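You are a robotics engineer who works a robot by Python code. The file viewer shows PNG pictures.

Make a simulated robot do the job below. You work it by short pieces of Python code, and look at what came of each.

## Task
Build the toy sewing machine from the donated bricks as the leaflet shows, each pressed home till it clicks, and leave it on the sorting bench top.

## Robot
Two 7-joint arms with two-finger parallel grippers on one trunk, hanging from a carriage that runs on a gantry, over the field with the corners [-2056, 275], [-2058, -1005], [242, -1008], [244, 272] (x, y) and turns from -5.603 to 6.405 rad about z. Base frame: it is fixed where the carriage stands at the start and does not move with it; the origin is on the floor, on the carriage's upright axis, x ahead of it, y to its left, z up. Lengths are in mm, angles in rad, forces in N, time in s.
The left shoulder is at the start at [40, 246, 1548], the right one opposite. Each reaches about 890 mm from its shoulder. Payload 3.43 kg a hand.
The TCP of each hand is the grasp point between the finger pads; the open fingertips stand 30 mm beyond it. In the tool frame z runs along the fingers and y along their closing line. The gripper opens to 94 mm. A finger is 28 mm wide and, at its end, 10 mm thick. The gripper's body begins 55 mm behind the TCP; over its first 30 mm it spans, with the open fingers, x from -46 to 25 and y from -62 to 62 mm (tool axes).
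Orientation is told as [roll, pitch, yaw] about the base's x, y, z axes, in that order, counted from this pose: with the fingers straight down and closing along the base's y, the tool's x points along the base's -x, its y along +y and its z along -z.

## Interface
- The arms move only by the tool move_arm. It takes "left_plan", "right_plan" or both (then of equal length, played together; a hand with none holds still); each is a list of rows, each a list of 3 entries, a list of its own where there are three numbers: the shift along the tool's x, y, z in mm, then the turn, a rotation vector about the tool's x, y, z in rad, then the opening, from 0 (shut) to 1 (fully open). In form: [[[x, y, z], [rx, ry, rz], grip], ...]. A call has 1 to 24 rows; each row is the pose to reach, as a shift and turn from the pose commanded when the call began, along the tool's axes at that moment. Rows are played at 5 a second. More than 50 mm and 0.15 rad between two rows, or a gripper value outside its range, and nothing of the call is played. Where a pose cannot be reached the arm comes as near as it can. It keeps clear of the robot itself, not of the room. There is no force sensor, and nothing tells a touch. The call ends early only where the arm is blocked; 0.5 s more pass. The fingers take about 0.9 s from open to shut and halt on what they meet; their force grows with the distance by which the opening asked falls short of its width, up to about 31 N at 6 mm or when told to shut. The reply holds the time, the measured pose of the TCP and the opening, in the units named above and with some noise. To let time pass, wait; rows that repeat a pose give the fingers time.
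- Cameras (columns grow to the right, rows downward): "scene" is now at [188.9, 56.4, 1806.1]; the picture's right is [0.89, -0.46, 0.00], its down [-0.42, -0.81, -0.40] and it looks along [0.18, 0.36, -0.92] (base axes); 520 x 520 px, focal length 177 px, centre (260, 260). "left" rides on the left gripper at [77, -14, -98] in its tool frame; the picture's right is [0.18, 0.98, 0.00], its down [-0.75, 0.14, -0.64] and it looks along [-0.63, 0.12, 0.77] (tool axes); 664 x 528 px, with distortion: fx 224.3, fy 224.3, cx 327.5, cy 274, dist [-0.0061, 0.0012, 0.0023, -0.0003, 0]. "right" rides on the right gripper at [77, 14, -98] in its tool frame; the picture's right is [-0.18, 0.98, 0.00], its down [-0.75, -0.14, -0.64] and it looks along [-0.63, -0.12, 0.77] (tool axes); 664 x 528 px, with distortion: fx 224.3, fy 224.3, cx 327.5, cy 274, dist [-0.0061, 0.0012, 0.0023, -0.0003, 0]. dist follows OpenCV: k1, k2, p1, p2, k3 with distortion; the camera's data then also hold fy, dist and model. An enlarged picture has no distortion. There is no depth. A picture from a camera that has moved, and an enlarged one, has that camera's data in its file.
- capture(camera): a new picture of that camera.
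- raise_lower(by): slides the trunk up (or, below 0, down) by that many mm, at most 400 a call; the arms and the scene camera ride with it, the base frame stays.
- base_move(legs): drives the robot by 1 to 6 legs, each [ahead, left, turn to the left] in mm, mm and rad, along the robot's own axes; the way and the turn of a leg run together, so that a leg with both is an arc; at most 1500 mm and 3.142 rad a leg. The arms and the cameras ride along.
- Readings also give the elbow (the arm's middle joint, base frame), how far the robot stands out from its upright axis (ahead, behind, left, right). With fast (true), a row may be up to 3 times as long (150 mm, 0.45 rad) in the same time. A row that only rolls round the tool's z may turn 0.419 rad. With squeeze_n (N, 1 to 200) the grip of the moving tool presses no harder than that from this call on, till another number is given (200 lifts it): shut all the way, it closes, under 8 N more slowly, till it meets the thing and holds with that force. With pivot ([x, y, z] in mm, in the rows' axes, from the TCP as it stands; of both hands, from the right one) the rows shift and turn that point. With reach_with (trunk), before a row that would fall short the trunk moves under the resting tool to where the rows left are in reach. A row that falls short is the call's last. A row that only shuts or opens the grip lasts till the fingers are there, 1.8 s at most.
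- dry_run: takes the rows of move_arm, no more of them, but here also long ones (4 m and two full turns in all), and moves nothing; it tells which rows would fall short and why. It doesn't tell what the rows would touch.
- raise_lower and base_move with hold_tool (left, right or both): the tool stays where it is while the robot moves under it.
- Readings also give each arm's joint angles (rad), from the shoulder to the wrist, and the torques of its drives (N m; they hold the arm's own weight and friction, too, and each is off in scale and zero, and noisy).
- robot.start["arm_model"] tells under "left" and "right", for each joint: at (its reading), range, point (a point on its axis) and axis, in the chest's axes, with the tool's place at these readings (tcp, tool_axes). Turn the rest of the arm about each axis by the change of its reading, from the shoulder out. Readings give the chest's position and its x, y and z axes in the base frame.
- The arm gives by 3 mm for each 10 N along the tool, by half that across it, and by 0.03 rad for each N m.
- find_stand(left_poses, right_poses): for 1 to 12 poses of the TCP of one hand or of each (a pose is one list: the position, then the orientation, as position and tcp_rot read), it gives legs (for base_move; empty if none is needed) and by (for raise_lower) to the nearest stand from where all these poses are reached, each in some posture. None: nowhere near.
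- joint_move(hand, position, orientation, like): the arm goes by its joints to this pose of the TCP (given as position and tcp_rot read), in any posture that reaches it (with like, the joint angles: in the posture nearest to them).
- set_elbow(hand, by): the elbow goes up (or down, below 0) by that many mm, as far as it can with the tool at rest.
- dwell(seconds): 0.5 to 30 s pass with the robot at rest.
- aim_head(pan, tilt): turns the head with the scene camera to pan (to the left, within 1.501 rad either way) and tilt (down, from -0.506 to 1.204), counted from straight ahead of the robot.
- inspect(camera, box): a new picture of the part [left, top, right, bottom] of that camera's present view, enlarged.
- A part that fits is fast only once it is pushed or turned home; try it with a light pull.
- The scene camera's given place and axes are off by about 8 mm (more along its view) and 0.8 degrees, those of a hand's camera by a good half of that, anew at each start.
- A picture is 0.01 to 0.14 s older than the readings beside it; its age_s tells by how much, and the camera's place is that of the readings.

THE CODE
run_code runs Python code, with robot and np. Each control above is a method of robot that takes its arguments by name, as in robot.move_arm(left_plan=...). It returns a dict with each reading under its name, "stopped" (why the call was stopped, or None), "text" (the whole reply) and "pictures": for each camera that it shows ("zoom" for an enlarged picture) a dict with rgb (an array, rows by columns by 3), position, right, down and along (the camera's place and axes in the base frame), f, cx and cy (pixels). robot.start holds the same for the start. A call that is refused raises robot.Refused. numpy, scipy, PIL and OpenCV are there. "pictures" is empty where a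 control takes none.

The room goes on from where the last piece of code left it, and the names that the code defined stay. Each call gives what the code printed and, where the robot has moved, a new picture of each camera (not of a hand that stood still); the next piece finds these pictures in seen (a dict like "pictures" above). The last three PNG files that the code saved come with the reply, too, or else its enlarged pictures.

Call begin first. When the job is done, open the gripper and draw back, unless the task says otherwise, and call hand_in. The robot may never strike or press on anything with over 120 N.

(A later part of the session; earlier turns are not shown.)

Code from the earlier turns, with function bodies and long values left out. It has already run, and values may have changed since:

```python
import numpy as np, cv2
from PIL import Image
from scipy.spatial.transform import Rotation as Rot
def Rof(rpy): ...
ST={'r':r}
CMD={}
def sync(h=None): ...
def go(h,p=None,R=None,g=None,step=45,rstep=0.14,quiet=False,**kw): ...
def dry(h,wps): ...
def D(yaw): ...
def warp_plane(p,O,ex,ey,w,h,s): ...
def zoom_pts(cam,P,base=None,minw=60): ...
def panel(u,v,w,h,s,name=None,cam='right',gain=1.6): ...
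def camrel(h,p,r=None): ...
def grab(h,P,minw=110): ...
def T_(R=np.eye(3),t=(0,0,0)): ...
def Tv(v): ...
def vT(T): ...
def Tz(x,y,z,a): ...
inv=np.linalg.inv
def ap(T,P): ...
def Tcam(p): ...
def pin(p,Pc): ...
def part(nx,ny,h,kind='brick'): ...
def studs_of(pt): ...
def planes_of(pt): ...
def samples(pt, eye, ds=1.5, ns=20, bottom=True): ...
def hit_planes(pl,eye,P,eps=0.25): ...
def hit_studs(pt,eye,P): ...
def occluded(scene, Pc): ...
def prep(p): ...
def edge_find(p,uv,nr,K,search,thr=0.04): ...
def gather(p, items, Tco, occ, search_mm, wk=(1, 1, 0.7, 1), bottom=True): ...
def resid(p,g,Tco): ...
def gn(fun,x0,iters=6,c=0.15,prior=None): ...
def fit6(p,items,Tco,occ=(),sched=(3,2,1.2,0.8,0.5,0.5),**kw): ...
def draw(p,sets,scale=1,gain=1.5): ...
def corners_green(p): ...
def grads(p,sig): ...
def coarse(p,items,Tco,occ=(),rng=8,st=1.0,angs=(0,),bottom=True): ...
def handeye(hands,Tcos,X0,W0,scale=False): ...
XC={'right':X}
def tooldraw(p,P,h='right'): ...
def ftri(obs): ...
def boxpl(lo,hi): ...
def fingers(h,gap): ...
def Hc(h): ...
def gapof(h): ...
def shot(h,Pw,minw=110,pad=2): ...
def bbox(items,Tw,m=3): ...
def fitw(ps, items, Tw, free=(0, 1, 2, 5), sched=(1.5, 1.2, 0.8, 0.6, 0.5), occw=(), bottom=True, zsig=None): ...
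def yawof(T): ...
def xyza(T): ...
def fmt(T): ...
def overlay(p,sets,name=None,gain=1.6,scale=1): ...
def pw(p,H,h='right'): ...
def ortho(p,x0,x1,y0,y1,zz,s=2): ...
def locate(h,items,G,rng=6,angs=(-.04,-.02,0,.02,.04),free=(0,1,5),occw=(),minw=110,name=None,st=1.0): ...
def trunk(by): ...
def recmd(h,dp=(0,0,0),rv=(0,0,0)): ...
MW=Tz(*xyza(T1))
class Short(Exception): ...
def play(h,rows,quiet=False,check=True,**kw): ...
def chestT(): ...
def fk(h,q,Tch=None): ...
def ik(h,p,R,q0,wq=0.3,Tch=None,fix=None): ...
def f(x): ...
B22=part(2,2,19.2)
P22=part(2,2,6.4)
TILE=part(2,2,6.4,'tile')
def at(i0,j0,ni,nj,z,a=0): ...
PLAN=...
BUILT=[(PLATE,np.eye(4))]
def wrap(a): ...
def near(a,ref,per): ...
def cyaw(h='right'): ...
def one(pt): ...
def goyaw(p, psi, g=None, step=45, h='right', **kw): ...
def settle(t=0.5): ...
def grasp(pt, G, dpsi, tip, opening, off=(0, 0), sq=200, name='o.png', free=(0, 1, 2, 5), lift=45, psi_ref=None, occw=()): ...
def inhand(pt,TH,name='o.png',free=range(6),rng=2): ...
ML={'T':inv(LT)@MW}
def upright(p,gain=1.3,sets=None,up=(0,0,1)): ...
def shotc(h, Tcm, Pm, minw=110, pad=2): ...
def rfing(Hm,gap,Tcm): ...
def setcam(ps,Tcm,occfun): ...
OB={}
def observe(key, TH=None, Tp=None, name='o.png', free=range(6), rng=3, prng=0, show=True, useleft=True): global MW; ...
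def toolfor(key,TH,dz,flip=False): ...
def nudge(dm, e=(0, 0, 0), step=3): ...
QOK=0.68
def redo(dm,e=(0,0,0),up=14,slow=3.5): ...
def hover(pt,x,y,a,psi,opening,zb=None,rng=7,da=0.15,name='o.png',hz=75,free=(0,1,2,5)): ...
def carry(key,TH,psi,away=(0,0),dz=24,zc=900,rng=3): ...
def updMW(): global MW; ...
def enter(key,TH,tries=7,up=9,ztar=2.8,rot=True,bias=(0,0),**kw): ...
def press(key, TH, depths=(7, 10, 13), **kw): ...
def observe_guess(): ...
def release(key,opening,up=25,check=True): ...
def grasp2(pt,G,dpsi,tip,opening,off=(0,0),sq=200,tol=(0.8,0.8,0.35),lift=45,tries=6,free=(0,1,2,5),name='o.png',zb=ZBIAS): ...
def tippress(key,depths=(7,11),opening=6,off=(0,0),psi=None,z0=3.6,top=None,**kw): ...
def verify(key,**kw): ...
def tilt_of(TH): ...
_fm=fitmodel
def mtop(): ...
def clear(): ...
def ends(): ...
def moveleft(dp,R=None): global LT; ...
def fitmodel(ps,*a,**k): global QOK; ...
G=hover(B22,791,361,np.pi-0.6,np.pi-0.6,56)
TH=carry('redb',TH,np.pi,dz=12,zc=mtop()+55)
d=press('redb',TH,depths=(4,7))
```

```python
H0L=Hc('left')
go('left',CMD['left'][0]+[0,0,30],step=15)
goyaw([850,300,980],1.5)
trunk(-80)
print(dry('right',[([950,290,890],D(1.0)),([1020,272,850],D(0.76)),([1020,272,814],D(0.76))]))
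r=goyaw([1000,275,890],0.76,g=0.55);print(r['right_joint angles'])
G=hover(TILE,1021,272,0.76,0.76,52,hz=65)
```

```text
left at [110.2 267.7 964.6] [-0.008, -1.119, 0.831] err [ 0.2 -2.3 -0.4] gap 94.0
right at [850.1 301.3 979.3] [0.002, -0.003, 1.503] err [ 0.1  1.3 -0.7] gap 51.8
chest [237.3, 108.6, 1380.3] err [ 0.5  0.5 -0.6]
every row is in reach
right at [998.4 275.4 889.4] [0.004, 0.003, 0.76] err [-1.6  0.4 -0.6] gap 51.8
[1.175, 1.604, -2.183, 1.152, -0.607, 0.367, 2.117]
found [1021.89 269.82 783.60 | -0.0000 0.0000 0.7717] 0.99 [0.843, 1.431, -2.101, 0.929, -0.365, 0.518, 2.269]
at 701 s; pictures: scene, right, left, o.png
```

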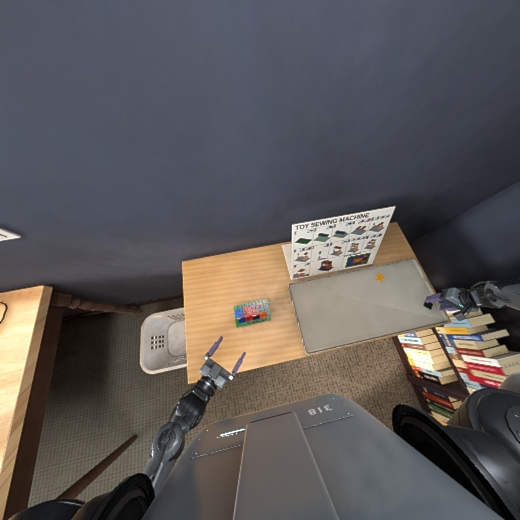

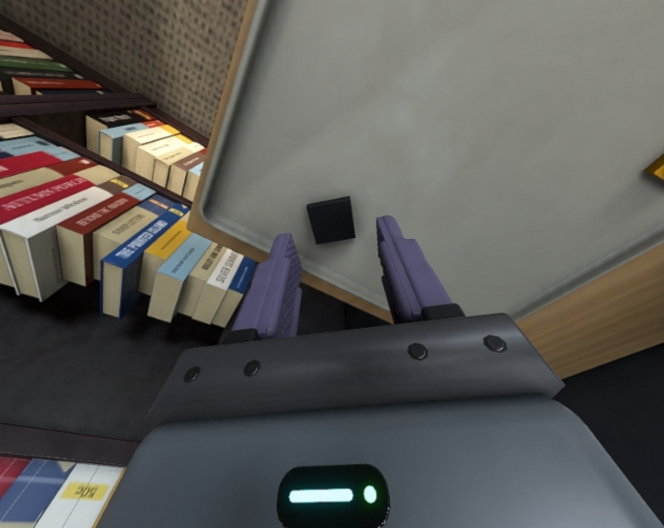

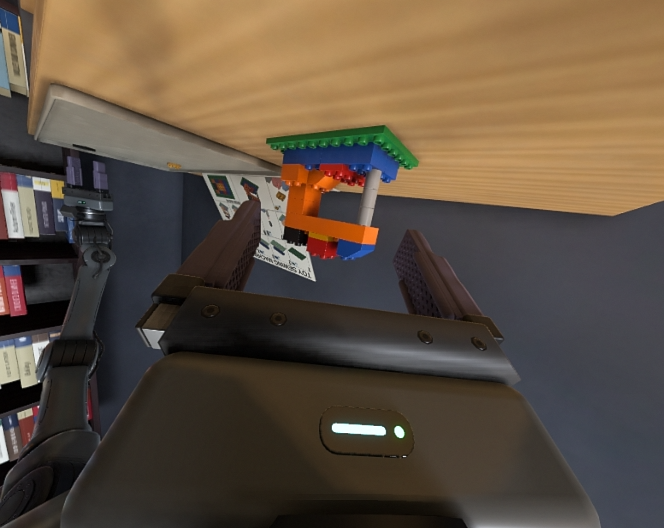

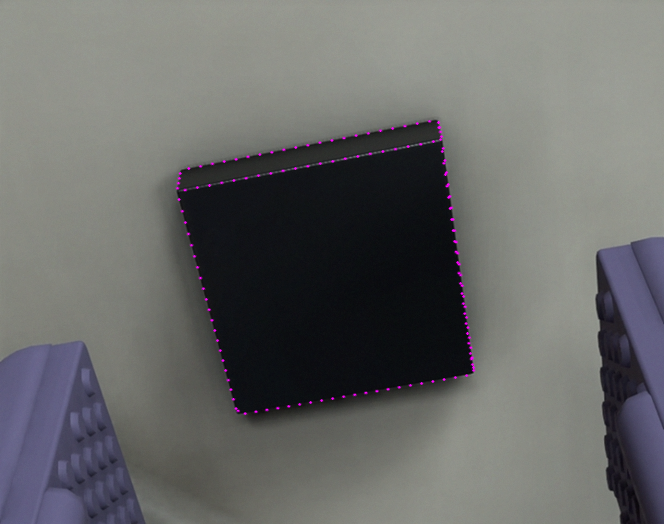

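```python
TH0=grasp2(TILE,G,0,1.7,42,tol=(1.3,1.3,0.6),lift=15,zb=0.3);print(fmt(TH0))
TH=T_(Rot.from_euler('xyz',[np.pi,0.004,np.pi-0.005]).as_matrix(),[TH0[0,3],-0.22,TH0[2,3]-0.3])
p=shot('right',bbox(one(TILE),Hc('right')@TH,m=6));T1,q,_=fitw(p,one(TILE),Hc('right')@TH,free=(0,));TH=inv(p['H'])@T1;print(fmt(TH),q)
overlay(p,[(one(TILE),T1,(255,0,255),[])],'o.png',gain=2.5)
go('right',[980,290,870],step=15,quiet=True)
goyaw([850,320,890],1.6,step=30)
trunk(80);settle()
Tl=inv(Hc('left')@XC['left'])@H0L@XC['left']@ML['T']
pl=[shotc('left',Tl,bbox(BUILT,np.eye(4)))]
Tl,q=fitmodel(pl,Tl,lambda T:fingers('left',94),[],5,dzs=(0,1.5,-1.5,3,-3));print('left refit',q)
ML['T']=Tl;LT=MW@inv(Tl);overlay(pl[0],[(BUILT,np.eye(4),(255,255,0),[])],'l.png');
```

```text
seen [1022.27 269.41 783.16 | 0.0000 0.0000 0.7736] 0.99 to go [  0.38  -0.41 -15.13]
  seen [1021.89 269.54 783.11 | 0.0000 0.0000 0.7667] 0.99 to go [-0.38  0.13 -0.06]
right at [1021.   272.1  817. ] [0.002, 0.001, 0.779] err [-1.27  2.69  0.94] gap 31.0
[0.18 0.36 32.96 | 3.1416 0.0000 -3.1347]
[0.14 -0.22 32.66 | 3.1416 0.0040 3.1366] 1.0
right at [849.2 319.2 889.4] [0.001, 0.002, 1.606] err [-0.8 -0.8 -0.6] gap 31.0
chest [236.8, 108.5, 1459.3] err [-1.1  0.4 -1.3]
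left refit 0.4976583682524032
at 711 s; pictures: scene, right, left, o.png, l.png
```

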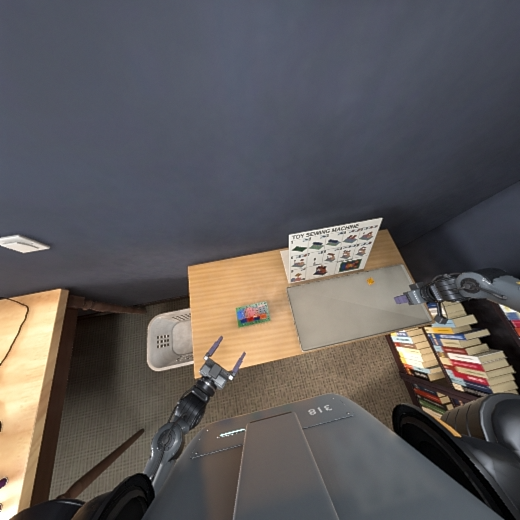

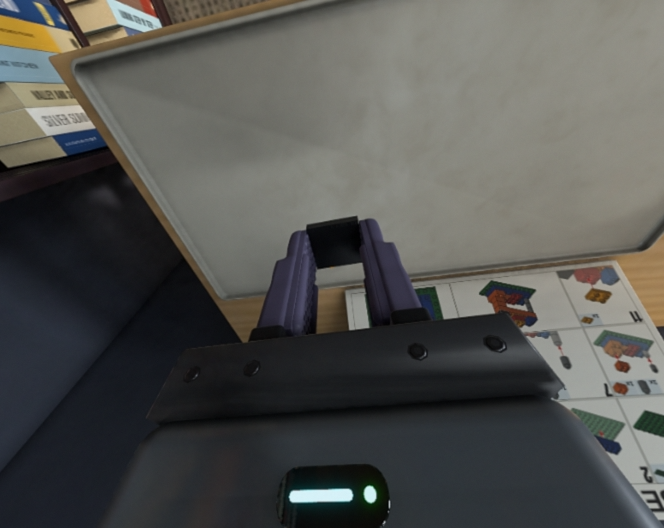

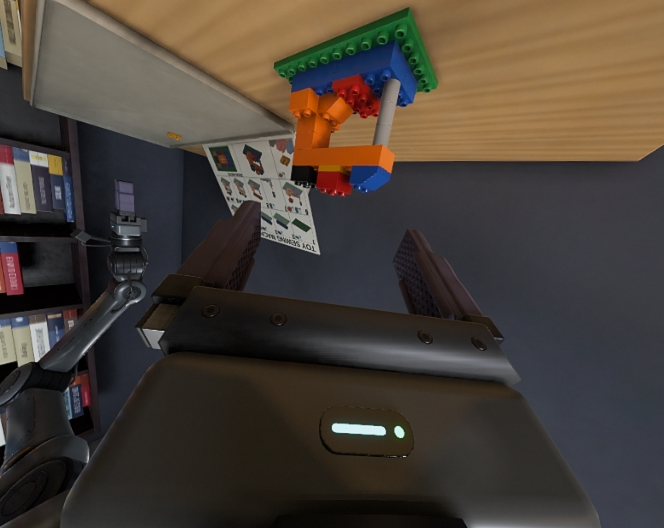

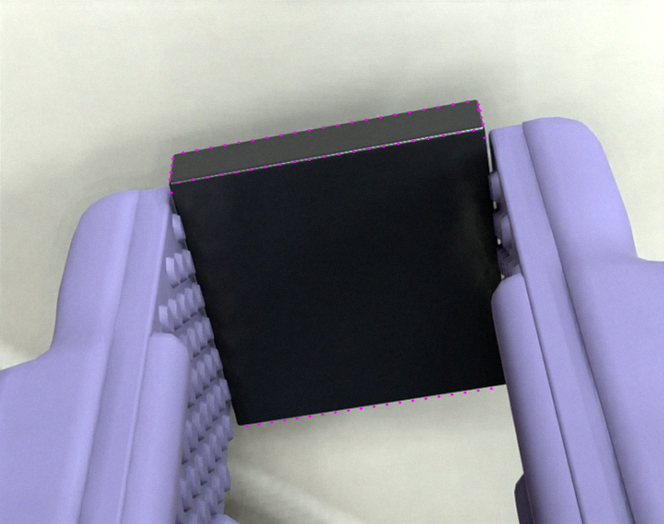

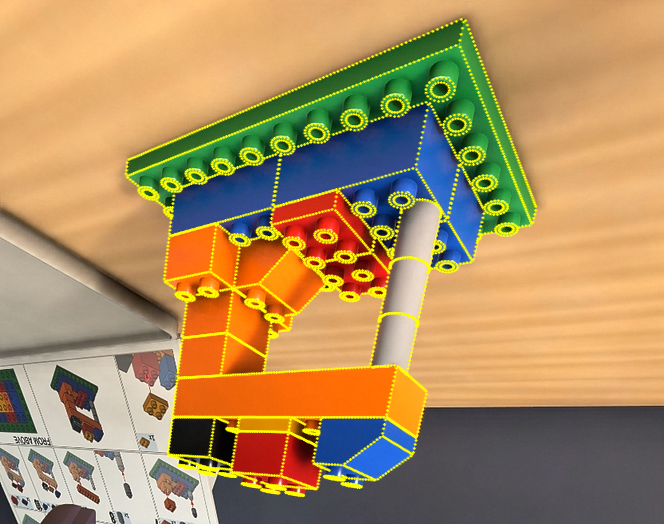

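```python
def fitmodel(ps,*a,**k):
    global QOK
    L=ps[0]['hand']=='left';QOK=0.48 if L else 0.72
    T,q=_fm(ps,*a,**k);return T,q+(0.08 if L else 0)
_obs=observe
def observe(key,*a,**k):
    if key=='tile' and 'free' not in k: k['free']=(0,1,2)
    return _obs(key,*a,**k)
TH=carry('tile',TH,np.pi,dz=12,zc=mtop()+55)
d,e=OB['d'],OB['e']
redo([-d[0],-d[1],6.5-d[2]],-e,up=9,slow=3);observe('tile',TH)
```

```text
[1.164, 0.223, -1.965, 1.799, -1.182, -0.494, 1.55] [531.0, 452.8, 1312.2]
tile off [0.63 -1.17 12.66] rot mrad [2 6 4] q 0.79 0.60 0.98 | tool z 166.66 (cmd 166.26) grip z 32.40 | model [220.46 398.92 778.9    0.01]
tile off [0.64 0.61 6.41] rot mrad [-1 -3 3] q 0.79 0.62 0.97 | tool z 160.34 (cmd 160.10) grip z 32.34 | model [219.49 398.57 779.19   0.01]
at 719 s; pictures: scene, right, o.png
```

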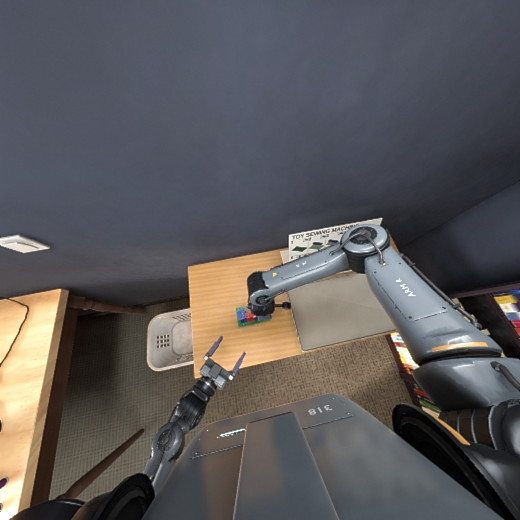

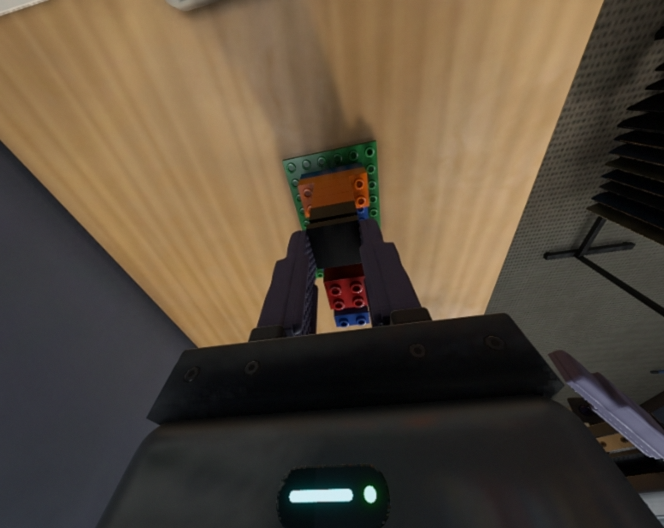

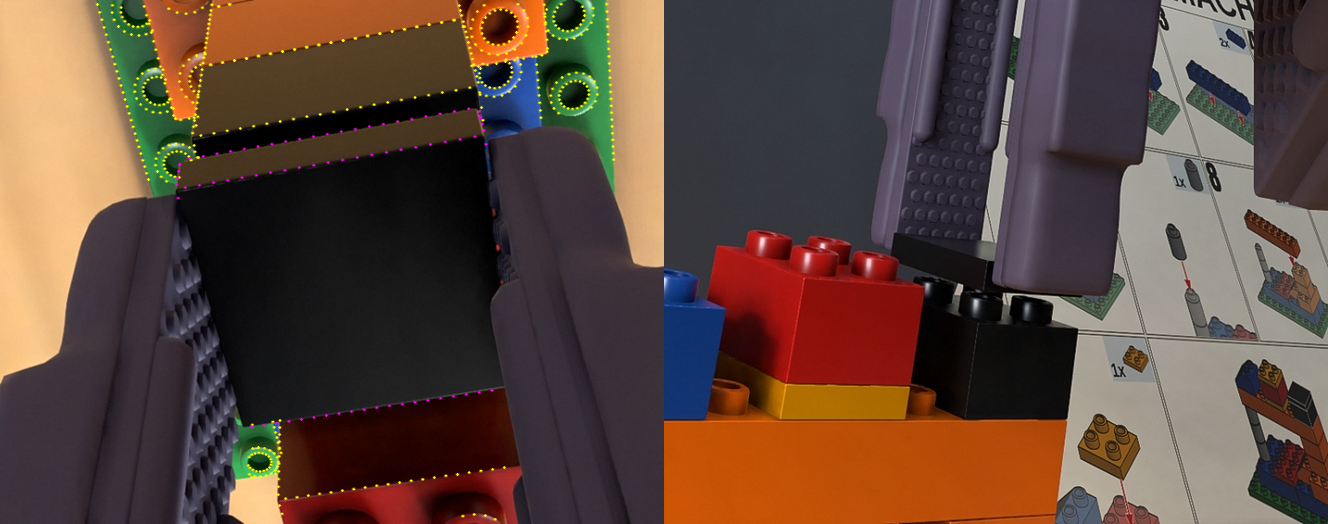

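```python
ok=enter('tile',TH)
if ok:
    d=press('tile',TH,depths=(4.5,8))
    if d[2]<0.6: release('tile',42,up=25)
```

```text
tile off [-1.05 -0.42 4.09] rot mrad [-2 -4 4] q 0.77 0.62 0.93 | tool z 158.10 (cmd 156.49) grip z 32.42 | model [220.35 399.37 777.88   0.  ]
tile off [0.56 0.95 4.22] rot mrad [-3 -2 -4] q 0.79 0.61 0.94 | tool z 158.18 (cmd 156.49) grip z 32.36 | model [219.54 398.14 777.82   0.01]
tile off [-0.05 0.06 3.41] rot mrad [-1 -2 -1] q 0.79 0.63 0.97 | tool z 157.36 (cmd 156.49) grip z 32.35 | model [219.75 398.09 778.62   0.01]
entered
tile off [-0.18 0.07 0.07] rot mrad [-2 -3 0] q 0.72 0.63 0.86 | tool z 154.10 (cmd 149.45) grip z 32.43 | model [219.69 398.29 774.89   0.01]
tile off [-0.24 0.12 -0.07] rot mrad [-3 -2 1] q 0.70 0.60 0.89 | tool z 154.00 (cmd 145.95) grip z 32.47 | model [219.91 398.44 771.43   0.01]
tile off [-0.03 0.07 0.14] rot mrad [0 0 0] q 0.81 0.64 0.92 | tool z 178.63 (cmd 178.25) grip z 56.88 | model [219.61 397.88 779.08   0.01]
tile HOME
at 731 s; pictures: scene, right, o.png
```

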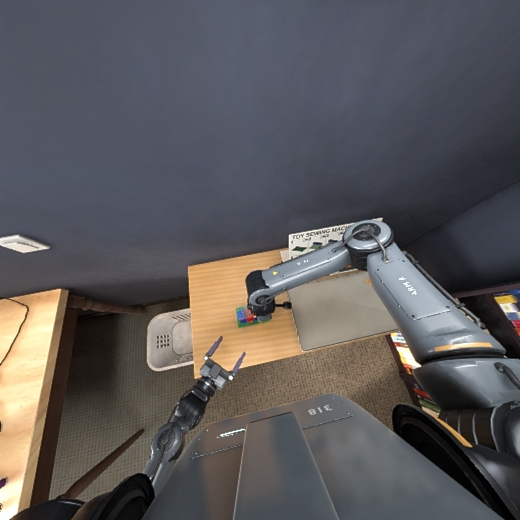

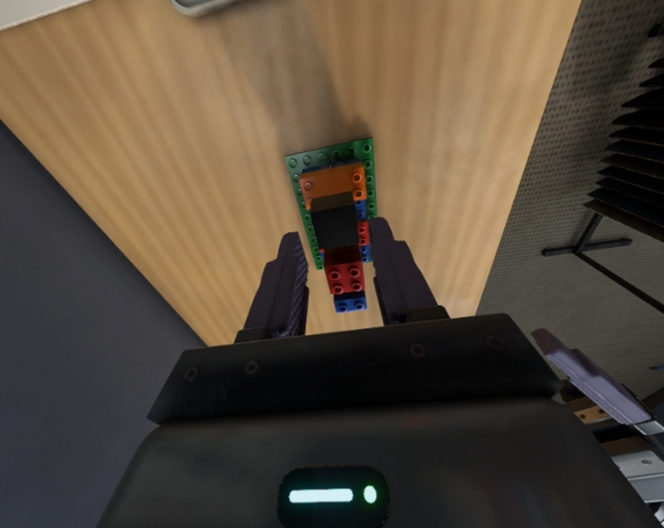

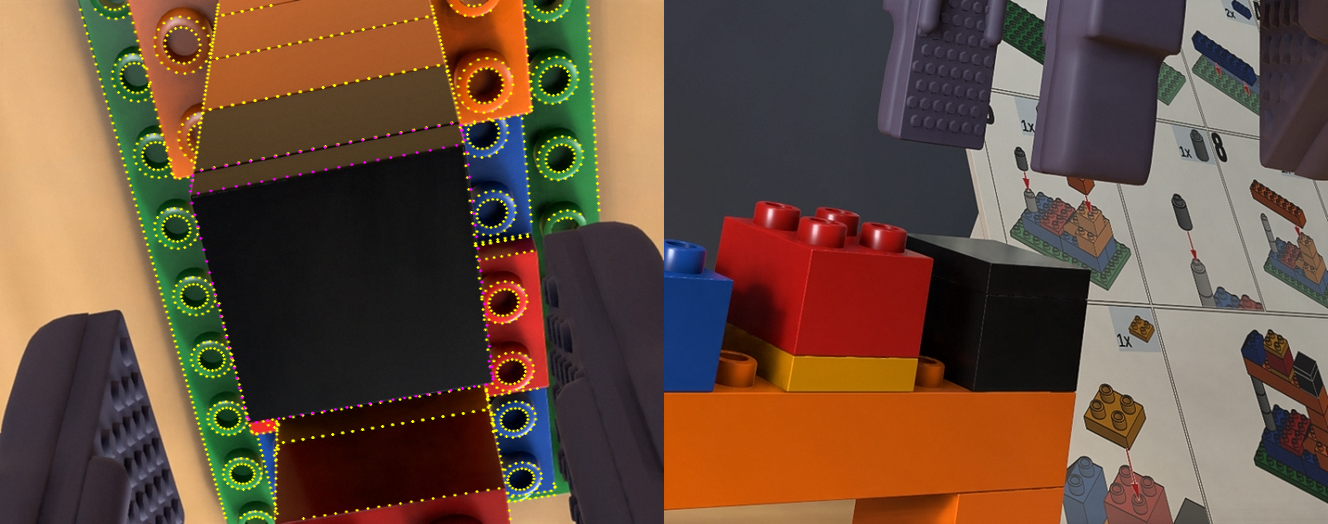

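```python
clear()
goyaw([700,360,mtop()+60],2.3,quiet=True)
G=hover(P22,863,436,1.74,1.74,50,hz=65)
TH=grasp2(P22,G,0,1.7,42,tol=(1.3,1.5,0.6),lift=15,zb=0.3);TH=inhand(P22,TH)
assert tilt_of(TH)<0.04
go('right',[820,380,880],step=20,quiet=True)
TH=carry('yel2',TH,np.pi,dz=12,zc=mtop()+55)
d,e=OB['d'],OB['e']
redo([-d[0],-d[1],6.5-d[2]],-e,up=9,slow=3);observe('yel2',TH)
ok=enter('yel2',TH)
```

```text
found [860.45 436.72 782.57 | 0.0000 0.0000 1.7921] 0.95 [0.874, 1.11, -1.915, 0.977, -0.567, 0.215, 1.443]
  seen [860.88 437.74 782.20 | 0.0000 0.0000 1.7956] 0.96 to go [  0.42   1.02 -15.07]
  seen [861.24 437.38 782.96 | 0.0000 0.0000 1.7890] 0.95 to go [ 0.37 -0.36  0.76]
  seen [861.66 436.80 782.74 | 0.0000 0.0000 1.7912] 0.94 to go [ 0.42 -0.59 -0.22]
right at [858.4 437.9 816.2] [0.002, -0.005, 1.793] err [-2.84  0.52  0.34] gap 31.0
in hand [0.19 -0.21 33.75 | -3.1401 0.0045 3.1375] 0.86 gap 31.4
[1.18, 0.068, -1.974, 1.7, -1.199, -0.447, 1.625] [473.6, 457.6, 1321.8]
yel2 off [1.67 -1.38 12.52] rot mrad [6 -12 0] q 0.72 0.61 0.89 | tool z 173.34 (cmd 173.75) grip z 32.82 | model [218.81 397.73 780.     0.01]
yel2 off [-0.54 0.67 6.42] rot mrad [0 -1 7] q 0.74 0.63 0.89 | tool z 167.31 (cmd 167.74) grip z 32.88 | model [219.13 397.29 780.04   0.  ]
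yel2 off [-0.03 -0.02 3.27] rot mrad [2 7 -1] q 0.74 0.63 0.86 | tool z 164.32 (cmd 164.12) grip z 33.05 | model [218.93 397.3  779.4    0.  ]
entered
at 757 s; pictures: scene, right, o.png
```

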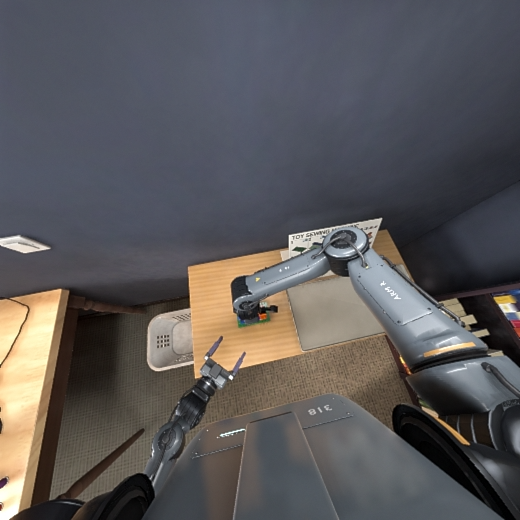

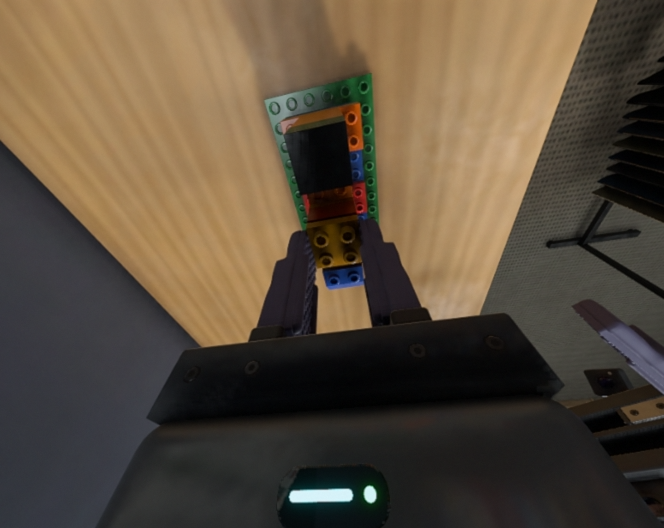

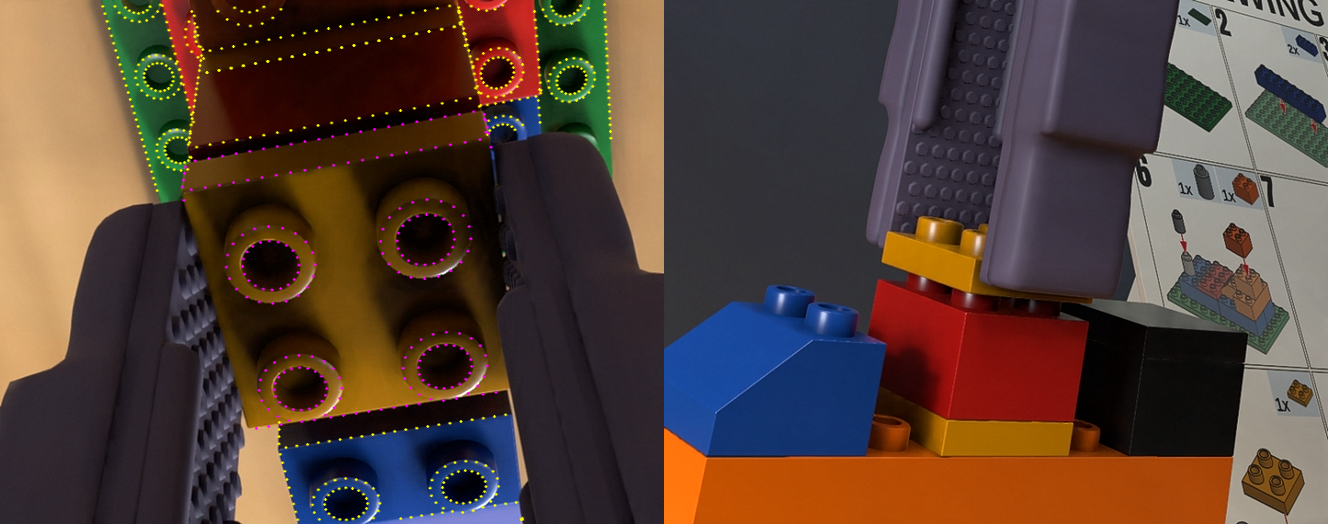

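```python
d=press('yel2',TH,depths=(4.5,7.5))
assert d[2]<0.6
def lview(name):
    p=shotc('left',ML['T'],bbox(BUILT+[PLAN['yel2']],np.eye(4),m=2));return p
def lfit(items):
    p=shotc('left',ML['T'],bbox(BUILT+[PLAN['yel2']],np.eye(4),m=2));p['occ']=fingers('left',94)
    return p
p0=lfit(BUILT);Tb=ML['T'].copy()
nudge([0,0,4.2],step=1)
p1=lfit(BUILT)
T1,q=fitmodel([p1],Tb@T_(t=(0,0,2.5)),lambda T:fingers('left',94),[],2,dzs=(0,-1.2,1,-2.5));print('whole model moved by',fmt(inv(Tb)@T1),q)
Image.fromarray(np.hstack([upright(p0),upright(p1)])).save('pull.png')
nudge([0,0,-4.0],step=1)
```

```text
yel2 off [-0.00 -0.02 0.00] rot mrad [-2 8 1] q 0.74 0.64 0.87 | tool z 160.97 (cmd 156.55) grip z 32.96 | model [219.15 397.29 775.18   0.  ]
yel2 off [-0.04 0.00 -0.03] rot mrad [-2 7 0] q 0.69 0.64 0.88 | tool z 160.96 (cmd 153.55) grip z 32.99 | model [219.03 397.36 772.19   0.  ]
whole model moved by [0.60 -0.48 3.34 | -0.0013 0.0012 0.0005] 0.5751140065146579
at 764 s; pictures: scene, right, o.png, pull.png
```

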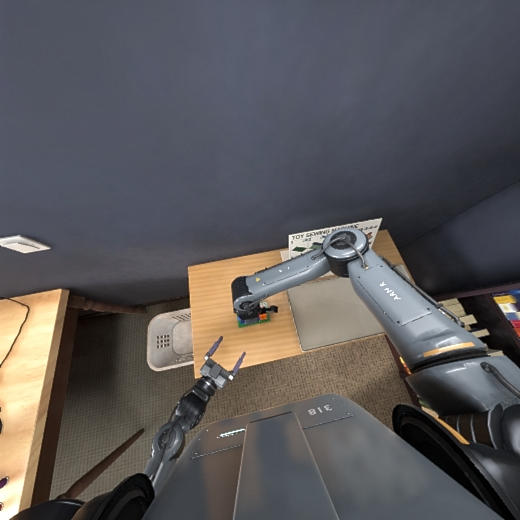

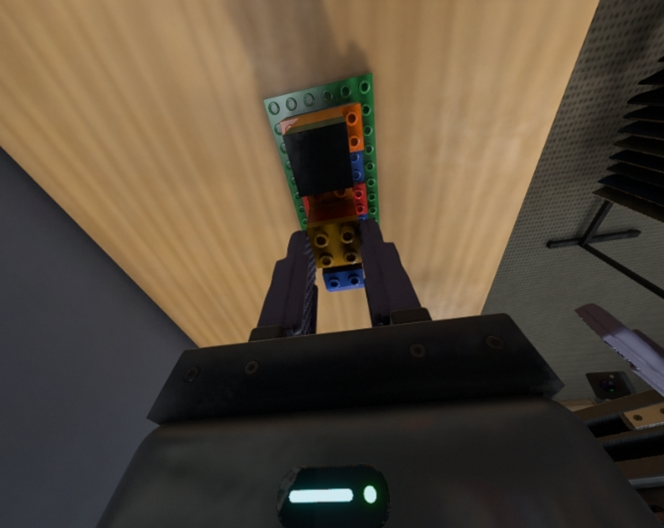

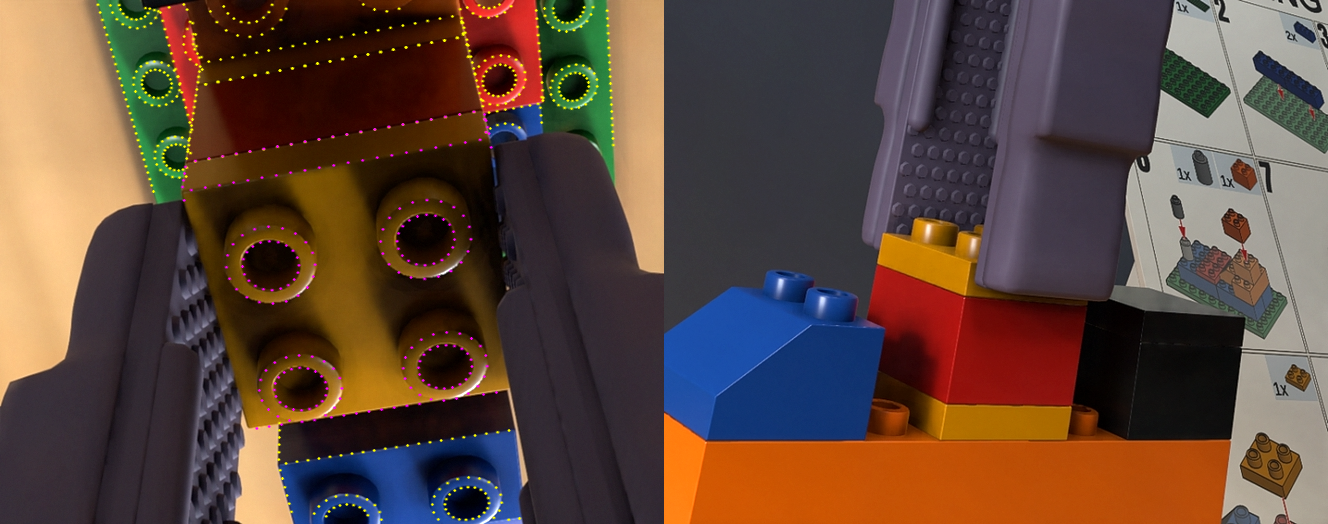

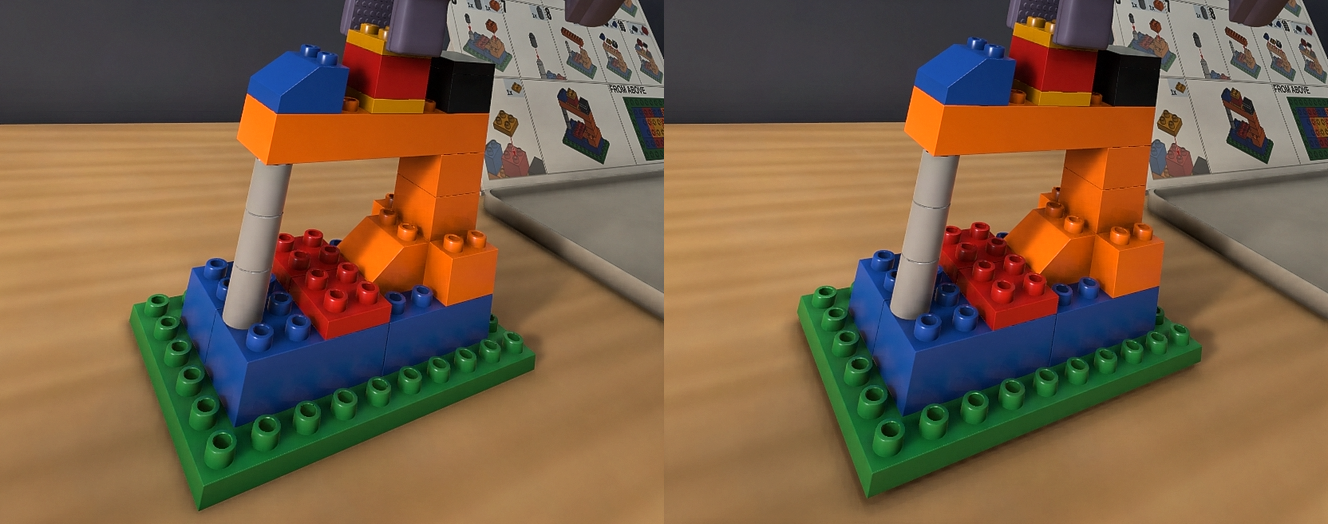

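```python
release('yel2',60,up=30);go('right',g=1.0,quiet=True)
go('right',CMD['right'][0]+[0,0,15],quiet=True)
goyaw([340,290,990],2.4,step=30)
Rv=Rof([0,-0.85,2.15]);print(dry('right',[([300,280,930],Rv)]))
go('right',[300,280,930],Rv,step=20,rstep=0.1);settle()
Tcm=inv(Hc('right')@XC['right'])@MW
pr=[shotc('right',Tcm,bbox(BUILT,np.eye(4),m=2))]
Tcm,q=fitmodel(pr,Tcm,lambda T:fingers('right',94),[],4,dzs=(0,1.5,-1.5));print(q)
Image.fromarray(cv2.resize(upright(pr[0],gain=1.2),None,fx=1.5,fy=1.5,interpolation=cv2.INTER_CUBIC)).save('final.png')
for key,(pt,Tt) in PLAN.items():
    I=one(pt);a=shotc('right',Tcm,bbox(I,Tt,m=4));a['occ']=fingers('right',94);b=shotc('left',ML['T'],bbox(I,Tt,m=4));b['occ']=fingers('left',94)
    T1,q,_=fitw([a,b],I,Tt,free=(0,1,2),occw=[x for x in BUILT if x[1] is not Tt],sched=(1.5,1,.7,.5))
    print(key,T1[:3,3]-Tt[:3,3],round(q,2))
print(len(BUILT))
```

```text
yel2 off [-0.03 -0.07 0.00] rot mrad [-4 7 1] q 0.76 0.62 0.81 | tool z 190.94 (cmd 190.55) grip z 62.94 | model [218.89 396.15 779.21   0.  ]
yel2 HOME
right at [336.9 288.  989.7] [0.0, 0.0, 2.402] err [-3.1 -2.  -0.3] gap 94.2
right hand would fall short: row 1 (row 1: joint 3 at its end (1 is at the shoulder); short by 35.0 mm and 0.436 rad; another posture of the arm reaches the last pose; with reach_with the robot looks for a place from which the rows are in reach)
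Traceback (most recent call last):
  File "code112", line 6, in <module>
    go('right',[300,280,930],Rv,step=20,rstep=0.1);settle()
    ~~^^^^^^^^^^^^^^^^^^^^^^^^^^^^^^^^^^^^^^^^^^^^
  File "code6", line 39, in go
    return play(h,mkrows(h,[(p,R,g)],step,rstep),quiet=quiet,**kw)
  File "code42", line 9, in play
    if 'every row is in reach' not in t: raise Short(t)
                                         ^^^^^^^^^^^^^^
Short: right hand would fall short: row 5 (row 5: joint 3 at its end (1 is at the shoulder); short by 3.0 mm and 0.035 rad; another posture of the arm reaches the last pose; with reach_with the robot looks for a place from which the rows are in reach)
at 770 s; pictures: scene, right, o.png
```

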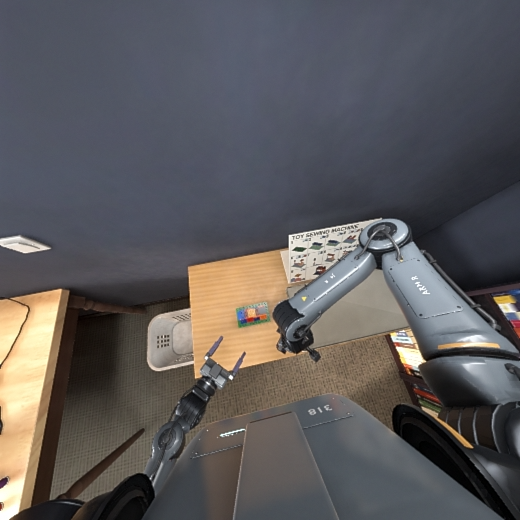

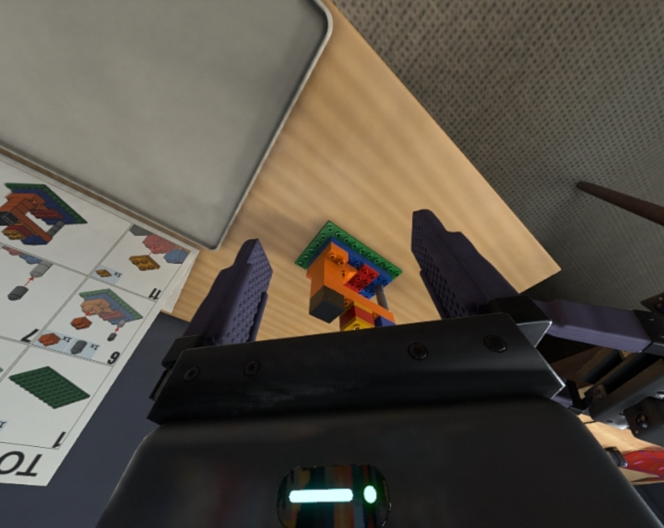

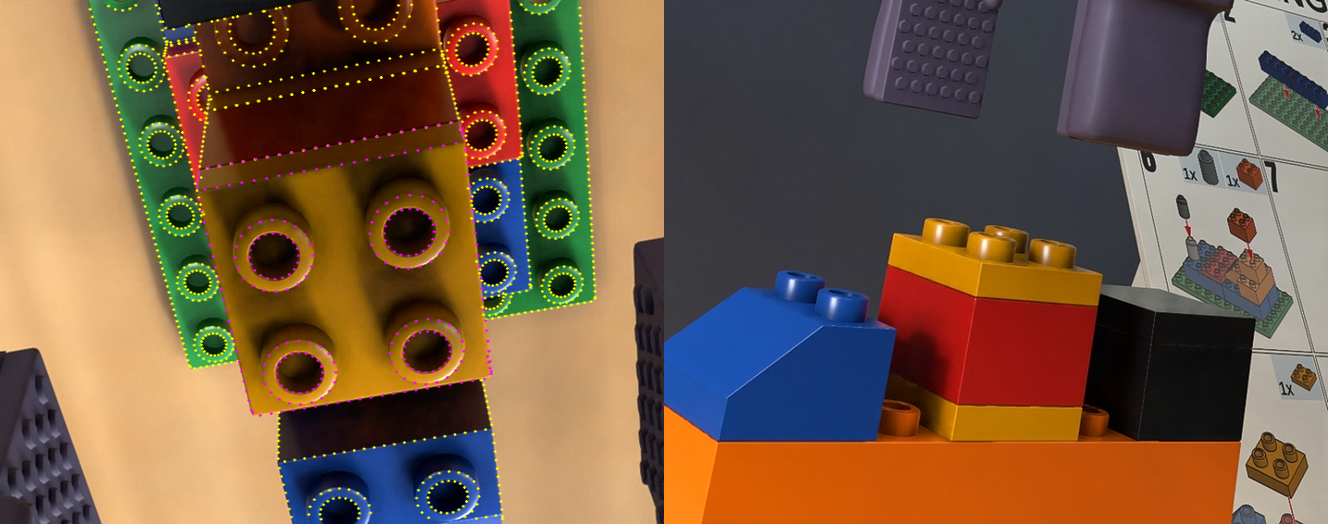

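```python
Rv=Rof([0,-0.35,2.25]);go('right',[320,280,960],Rv,step=20,rstep=0.1);settle()
Tcm=inv(Hc('right')@XC['right'])@MW
pr=[shotc('right',Tcm,bbox(BUILT,np.eye(4),m=2))]
Tcm,q=fitmodel(pr,Tcm,lambda T:fingers('right',94),[],4,dzs=(0,1.5,-1.5));print(q)
pl=[shotc('left',ML['T'],bbox(BUILT,np.eye(4),m=2))]
Tl,q=fitmodel(pl,ML['T'],lambda T:fingers('left',94),[],2,dzs=(0,1));ML['T']=Tl;print(q,'model in base frame',fmt(LT@Tl))
Image.fromarray(np.hstack([upright(pr[0],gain=1.2),upright(pl[0],gain=1.2)])).save('final.png')
for key,(pt,Tt) in PLAN.items():
    I=one(pt);a=shotc('right',Tcm,bbox(I,Tt,m=4));a['occ']=fingers('right',94);b=shotc('left',ML['T'],bbox(I,Tt,m=4));b['occ']=fingers('left',94)
    T1,q,_=fitw([a,b],I,Tt,free=(0,1,2),occw=[x for x in BUILT if x[1] is not Tt],sched=(1.5,1,.7,.5))
    print(key,T1[:3,3]-Tt[:3,3],round(q,2))
print(len(BUILT))
```

```text
right at [319.7 280.  958. ] [-0.003, -0.346, 2.253] err [-0.3  0.  -2. ] gap 94.2
0.6003316749585407
0.5682237487733072 model in base frame [219.09 395.63 779.76 | -0.0004 -0.0007 0.0110]
blue1 [ 0.13 -0.16  0.23] 0.78
blue2 [ 0.1  -0.37  0.42] 0.84
blue3 [ 0.18  0.33 -0.12] 0.71
blue4 [-0.01  0.14 -0.37] 0.79
red1 [-0.01 -0.09 -0.1 ] 0.81
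red2 [-0.08  0.   -0.28] 0.81
or24 [-0.02 -0.11 -0.33] 0.78
rnd1 [-0.    0.05  0.3 ] 0.85
oslope [ 0.05 -0.29 -0.17] 0.75
or1 [ 0.15 -0.15 -0.22] 0.86
rnd2 [-0.09 -0.02  0.36] 0.86
or2 [-0.09 -0.17 -0.26] 0.95
rnd3 [-0.16  0.01  0.29] 0.89
arm [ 0.12  0.21 -0.14] 0.84
bslope [ 0.02 -0.01 -0.26] 0.83
yel1 [-0.12 -0.06 -0.01] 0.95
black [-0.14  0.06 -0.14] 0.91
redb [-0.04 -0.15  0.03] 0.96
tile [ 0.04 -0.21 -0.23] 0.85
yel2 [-0.1  -0.18 -0.26] 0.76
21
at 772 s; pictures: scene, right, final.png
```

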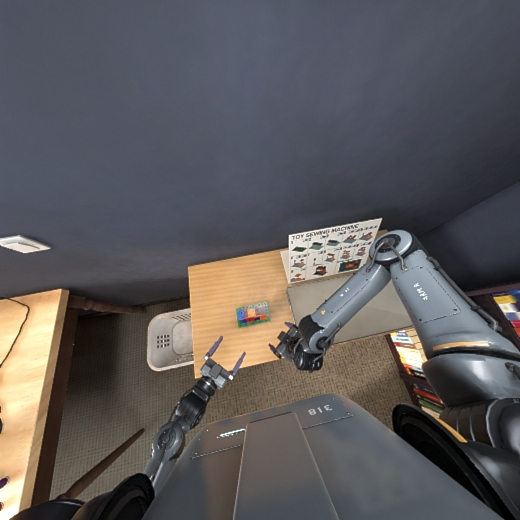

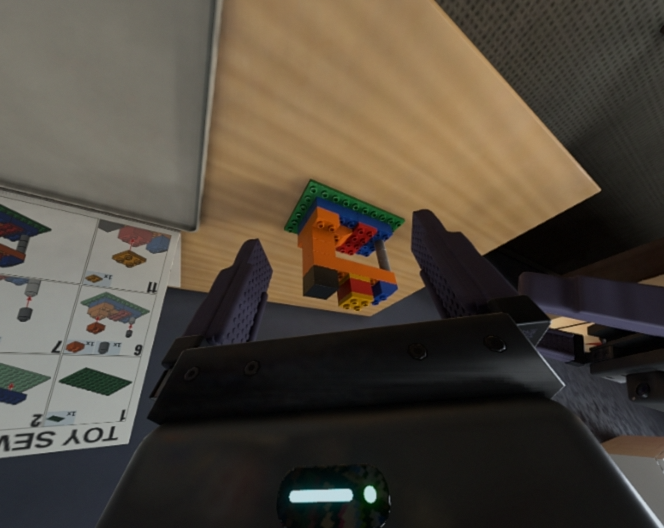

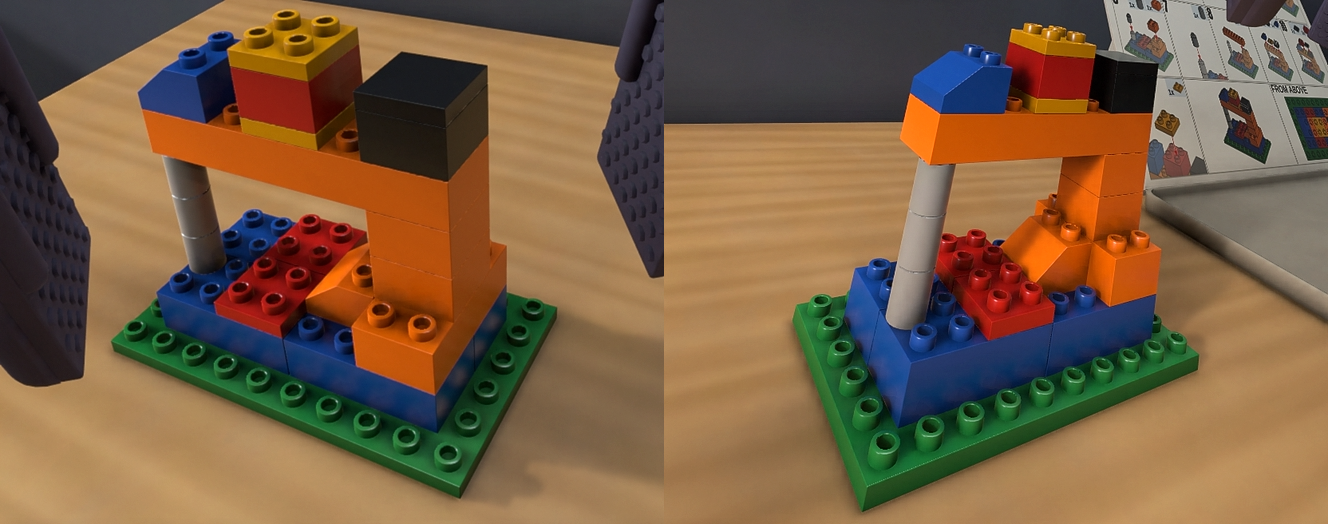

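```python
trunk(80)
r=robot.base_move(legs=[[-100,0,0]]);ST['r']=r;sync()
print(r['stopped'],r['left_position'],r['right_position'],r['left_finger_gap'],r['right_finger_gap'])
r=robot.dwell(seconds=2)
z_=robot.inspect(camera='scene',box=[180,190,440,370])
```

```text
chest [237.2, 108.3, 1541.9] err [-1.  -0.3 -0.8]
None [110.7, 169.3, 1044.9] [319.0, 178.7, 1039.2] 94.0 94.2
at 777 s; pictures: scene, right, left, 2093_zoom.png
```

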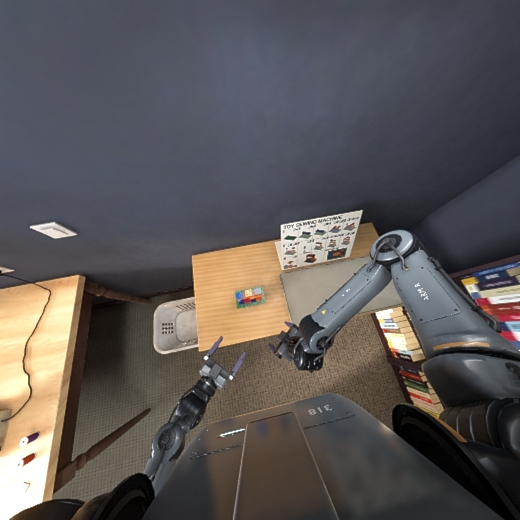

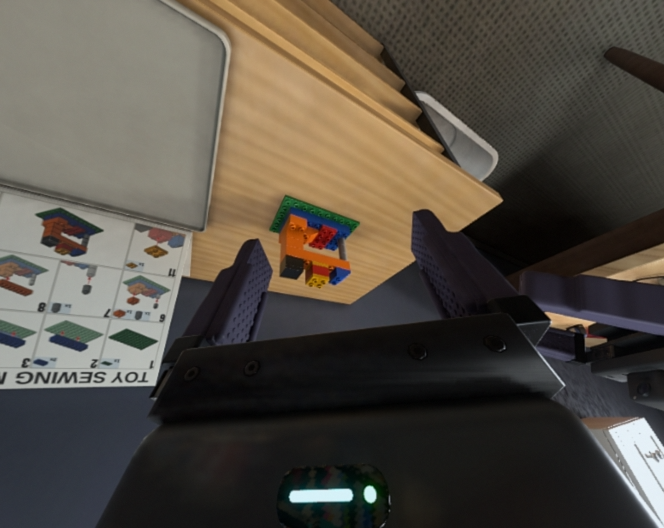

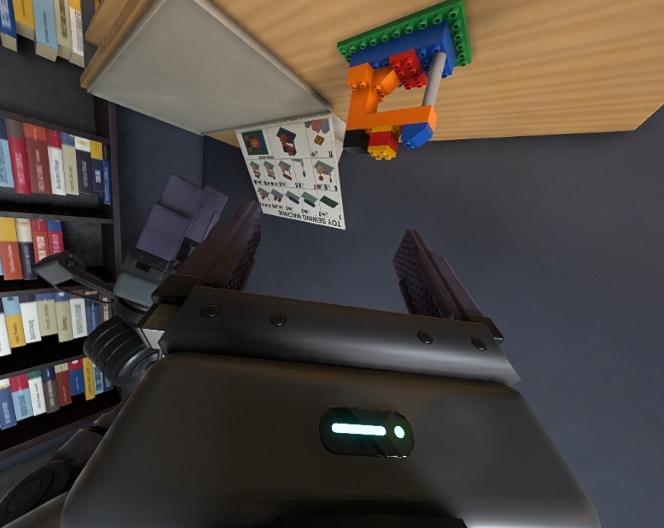

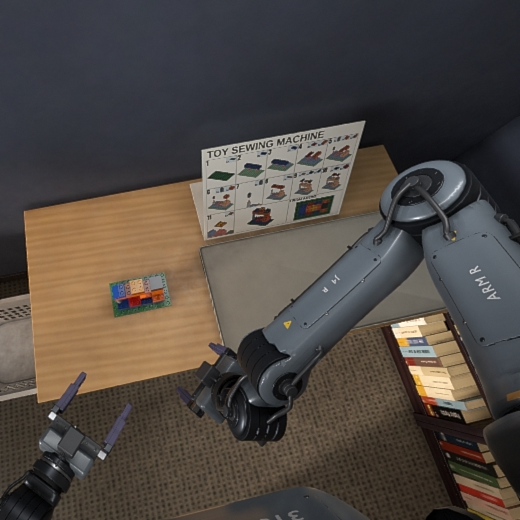

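Request:
hand_in()

```text
Handed in.
```

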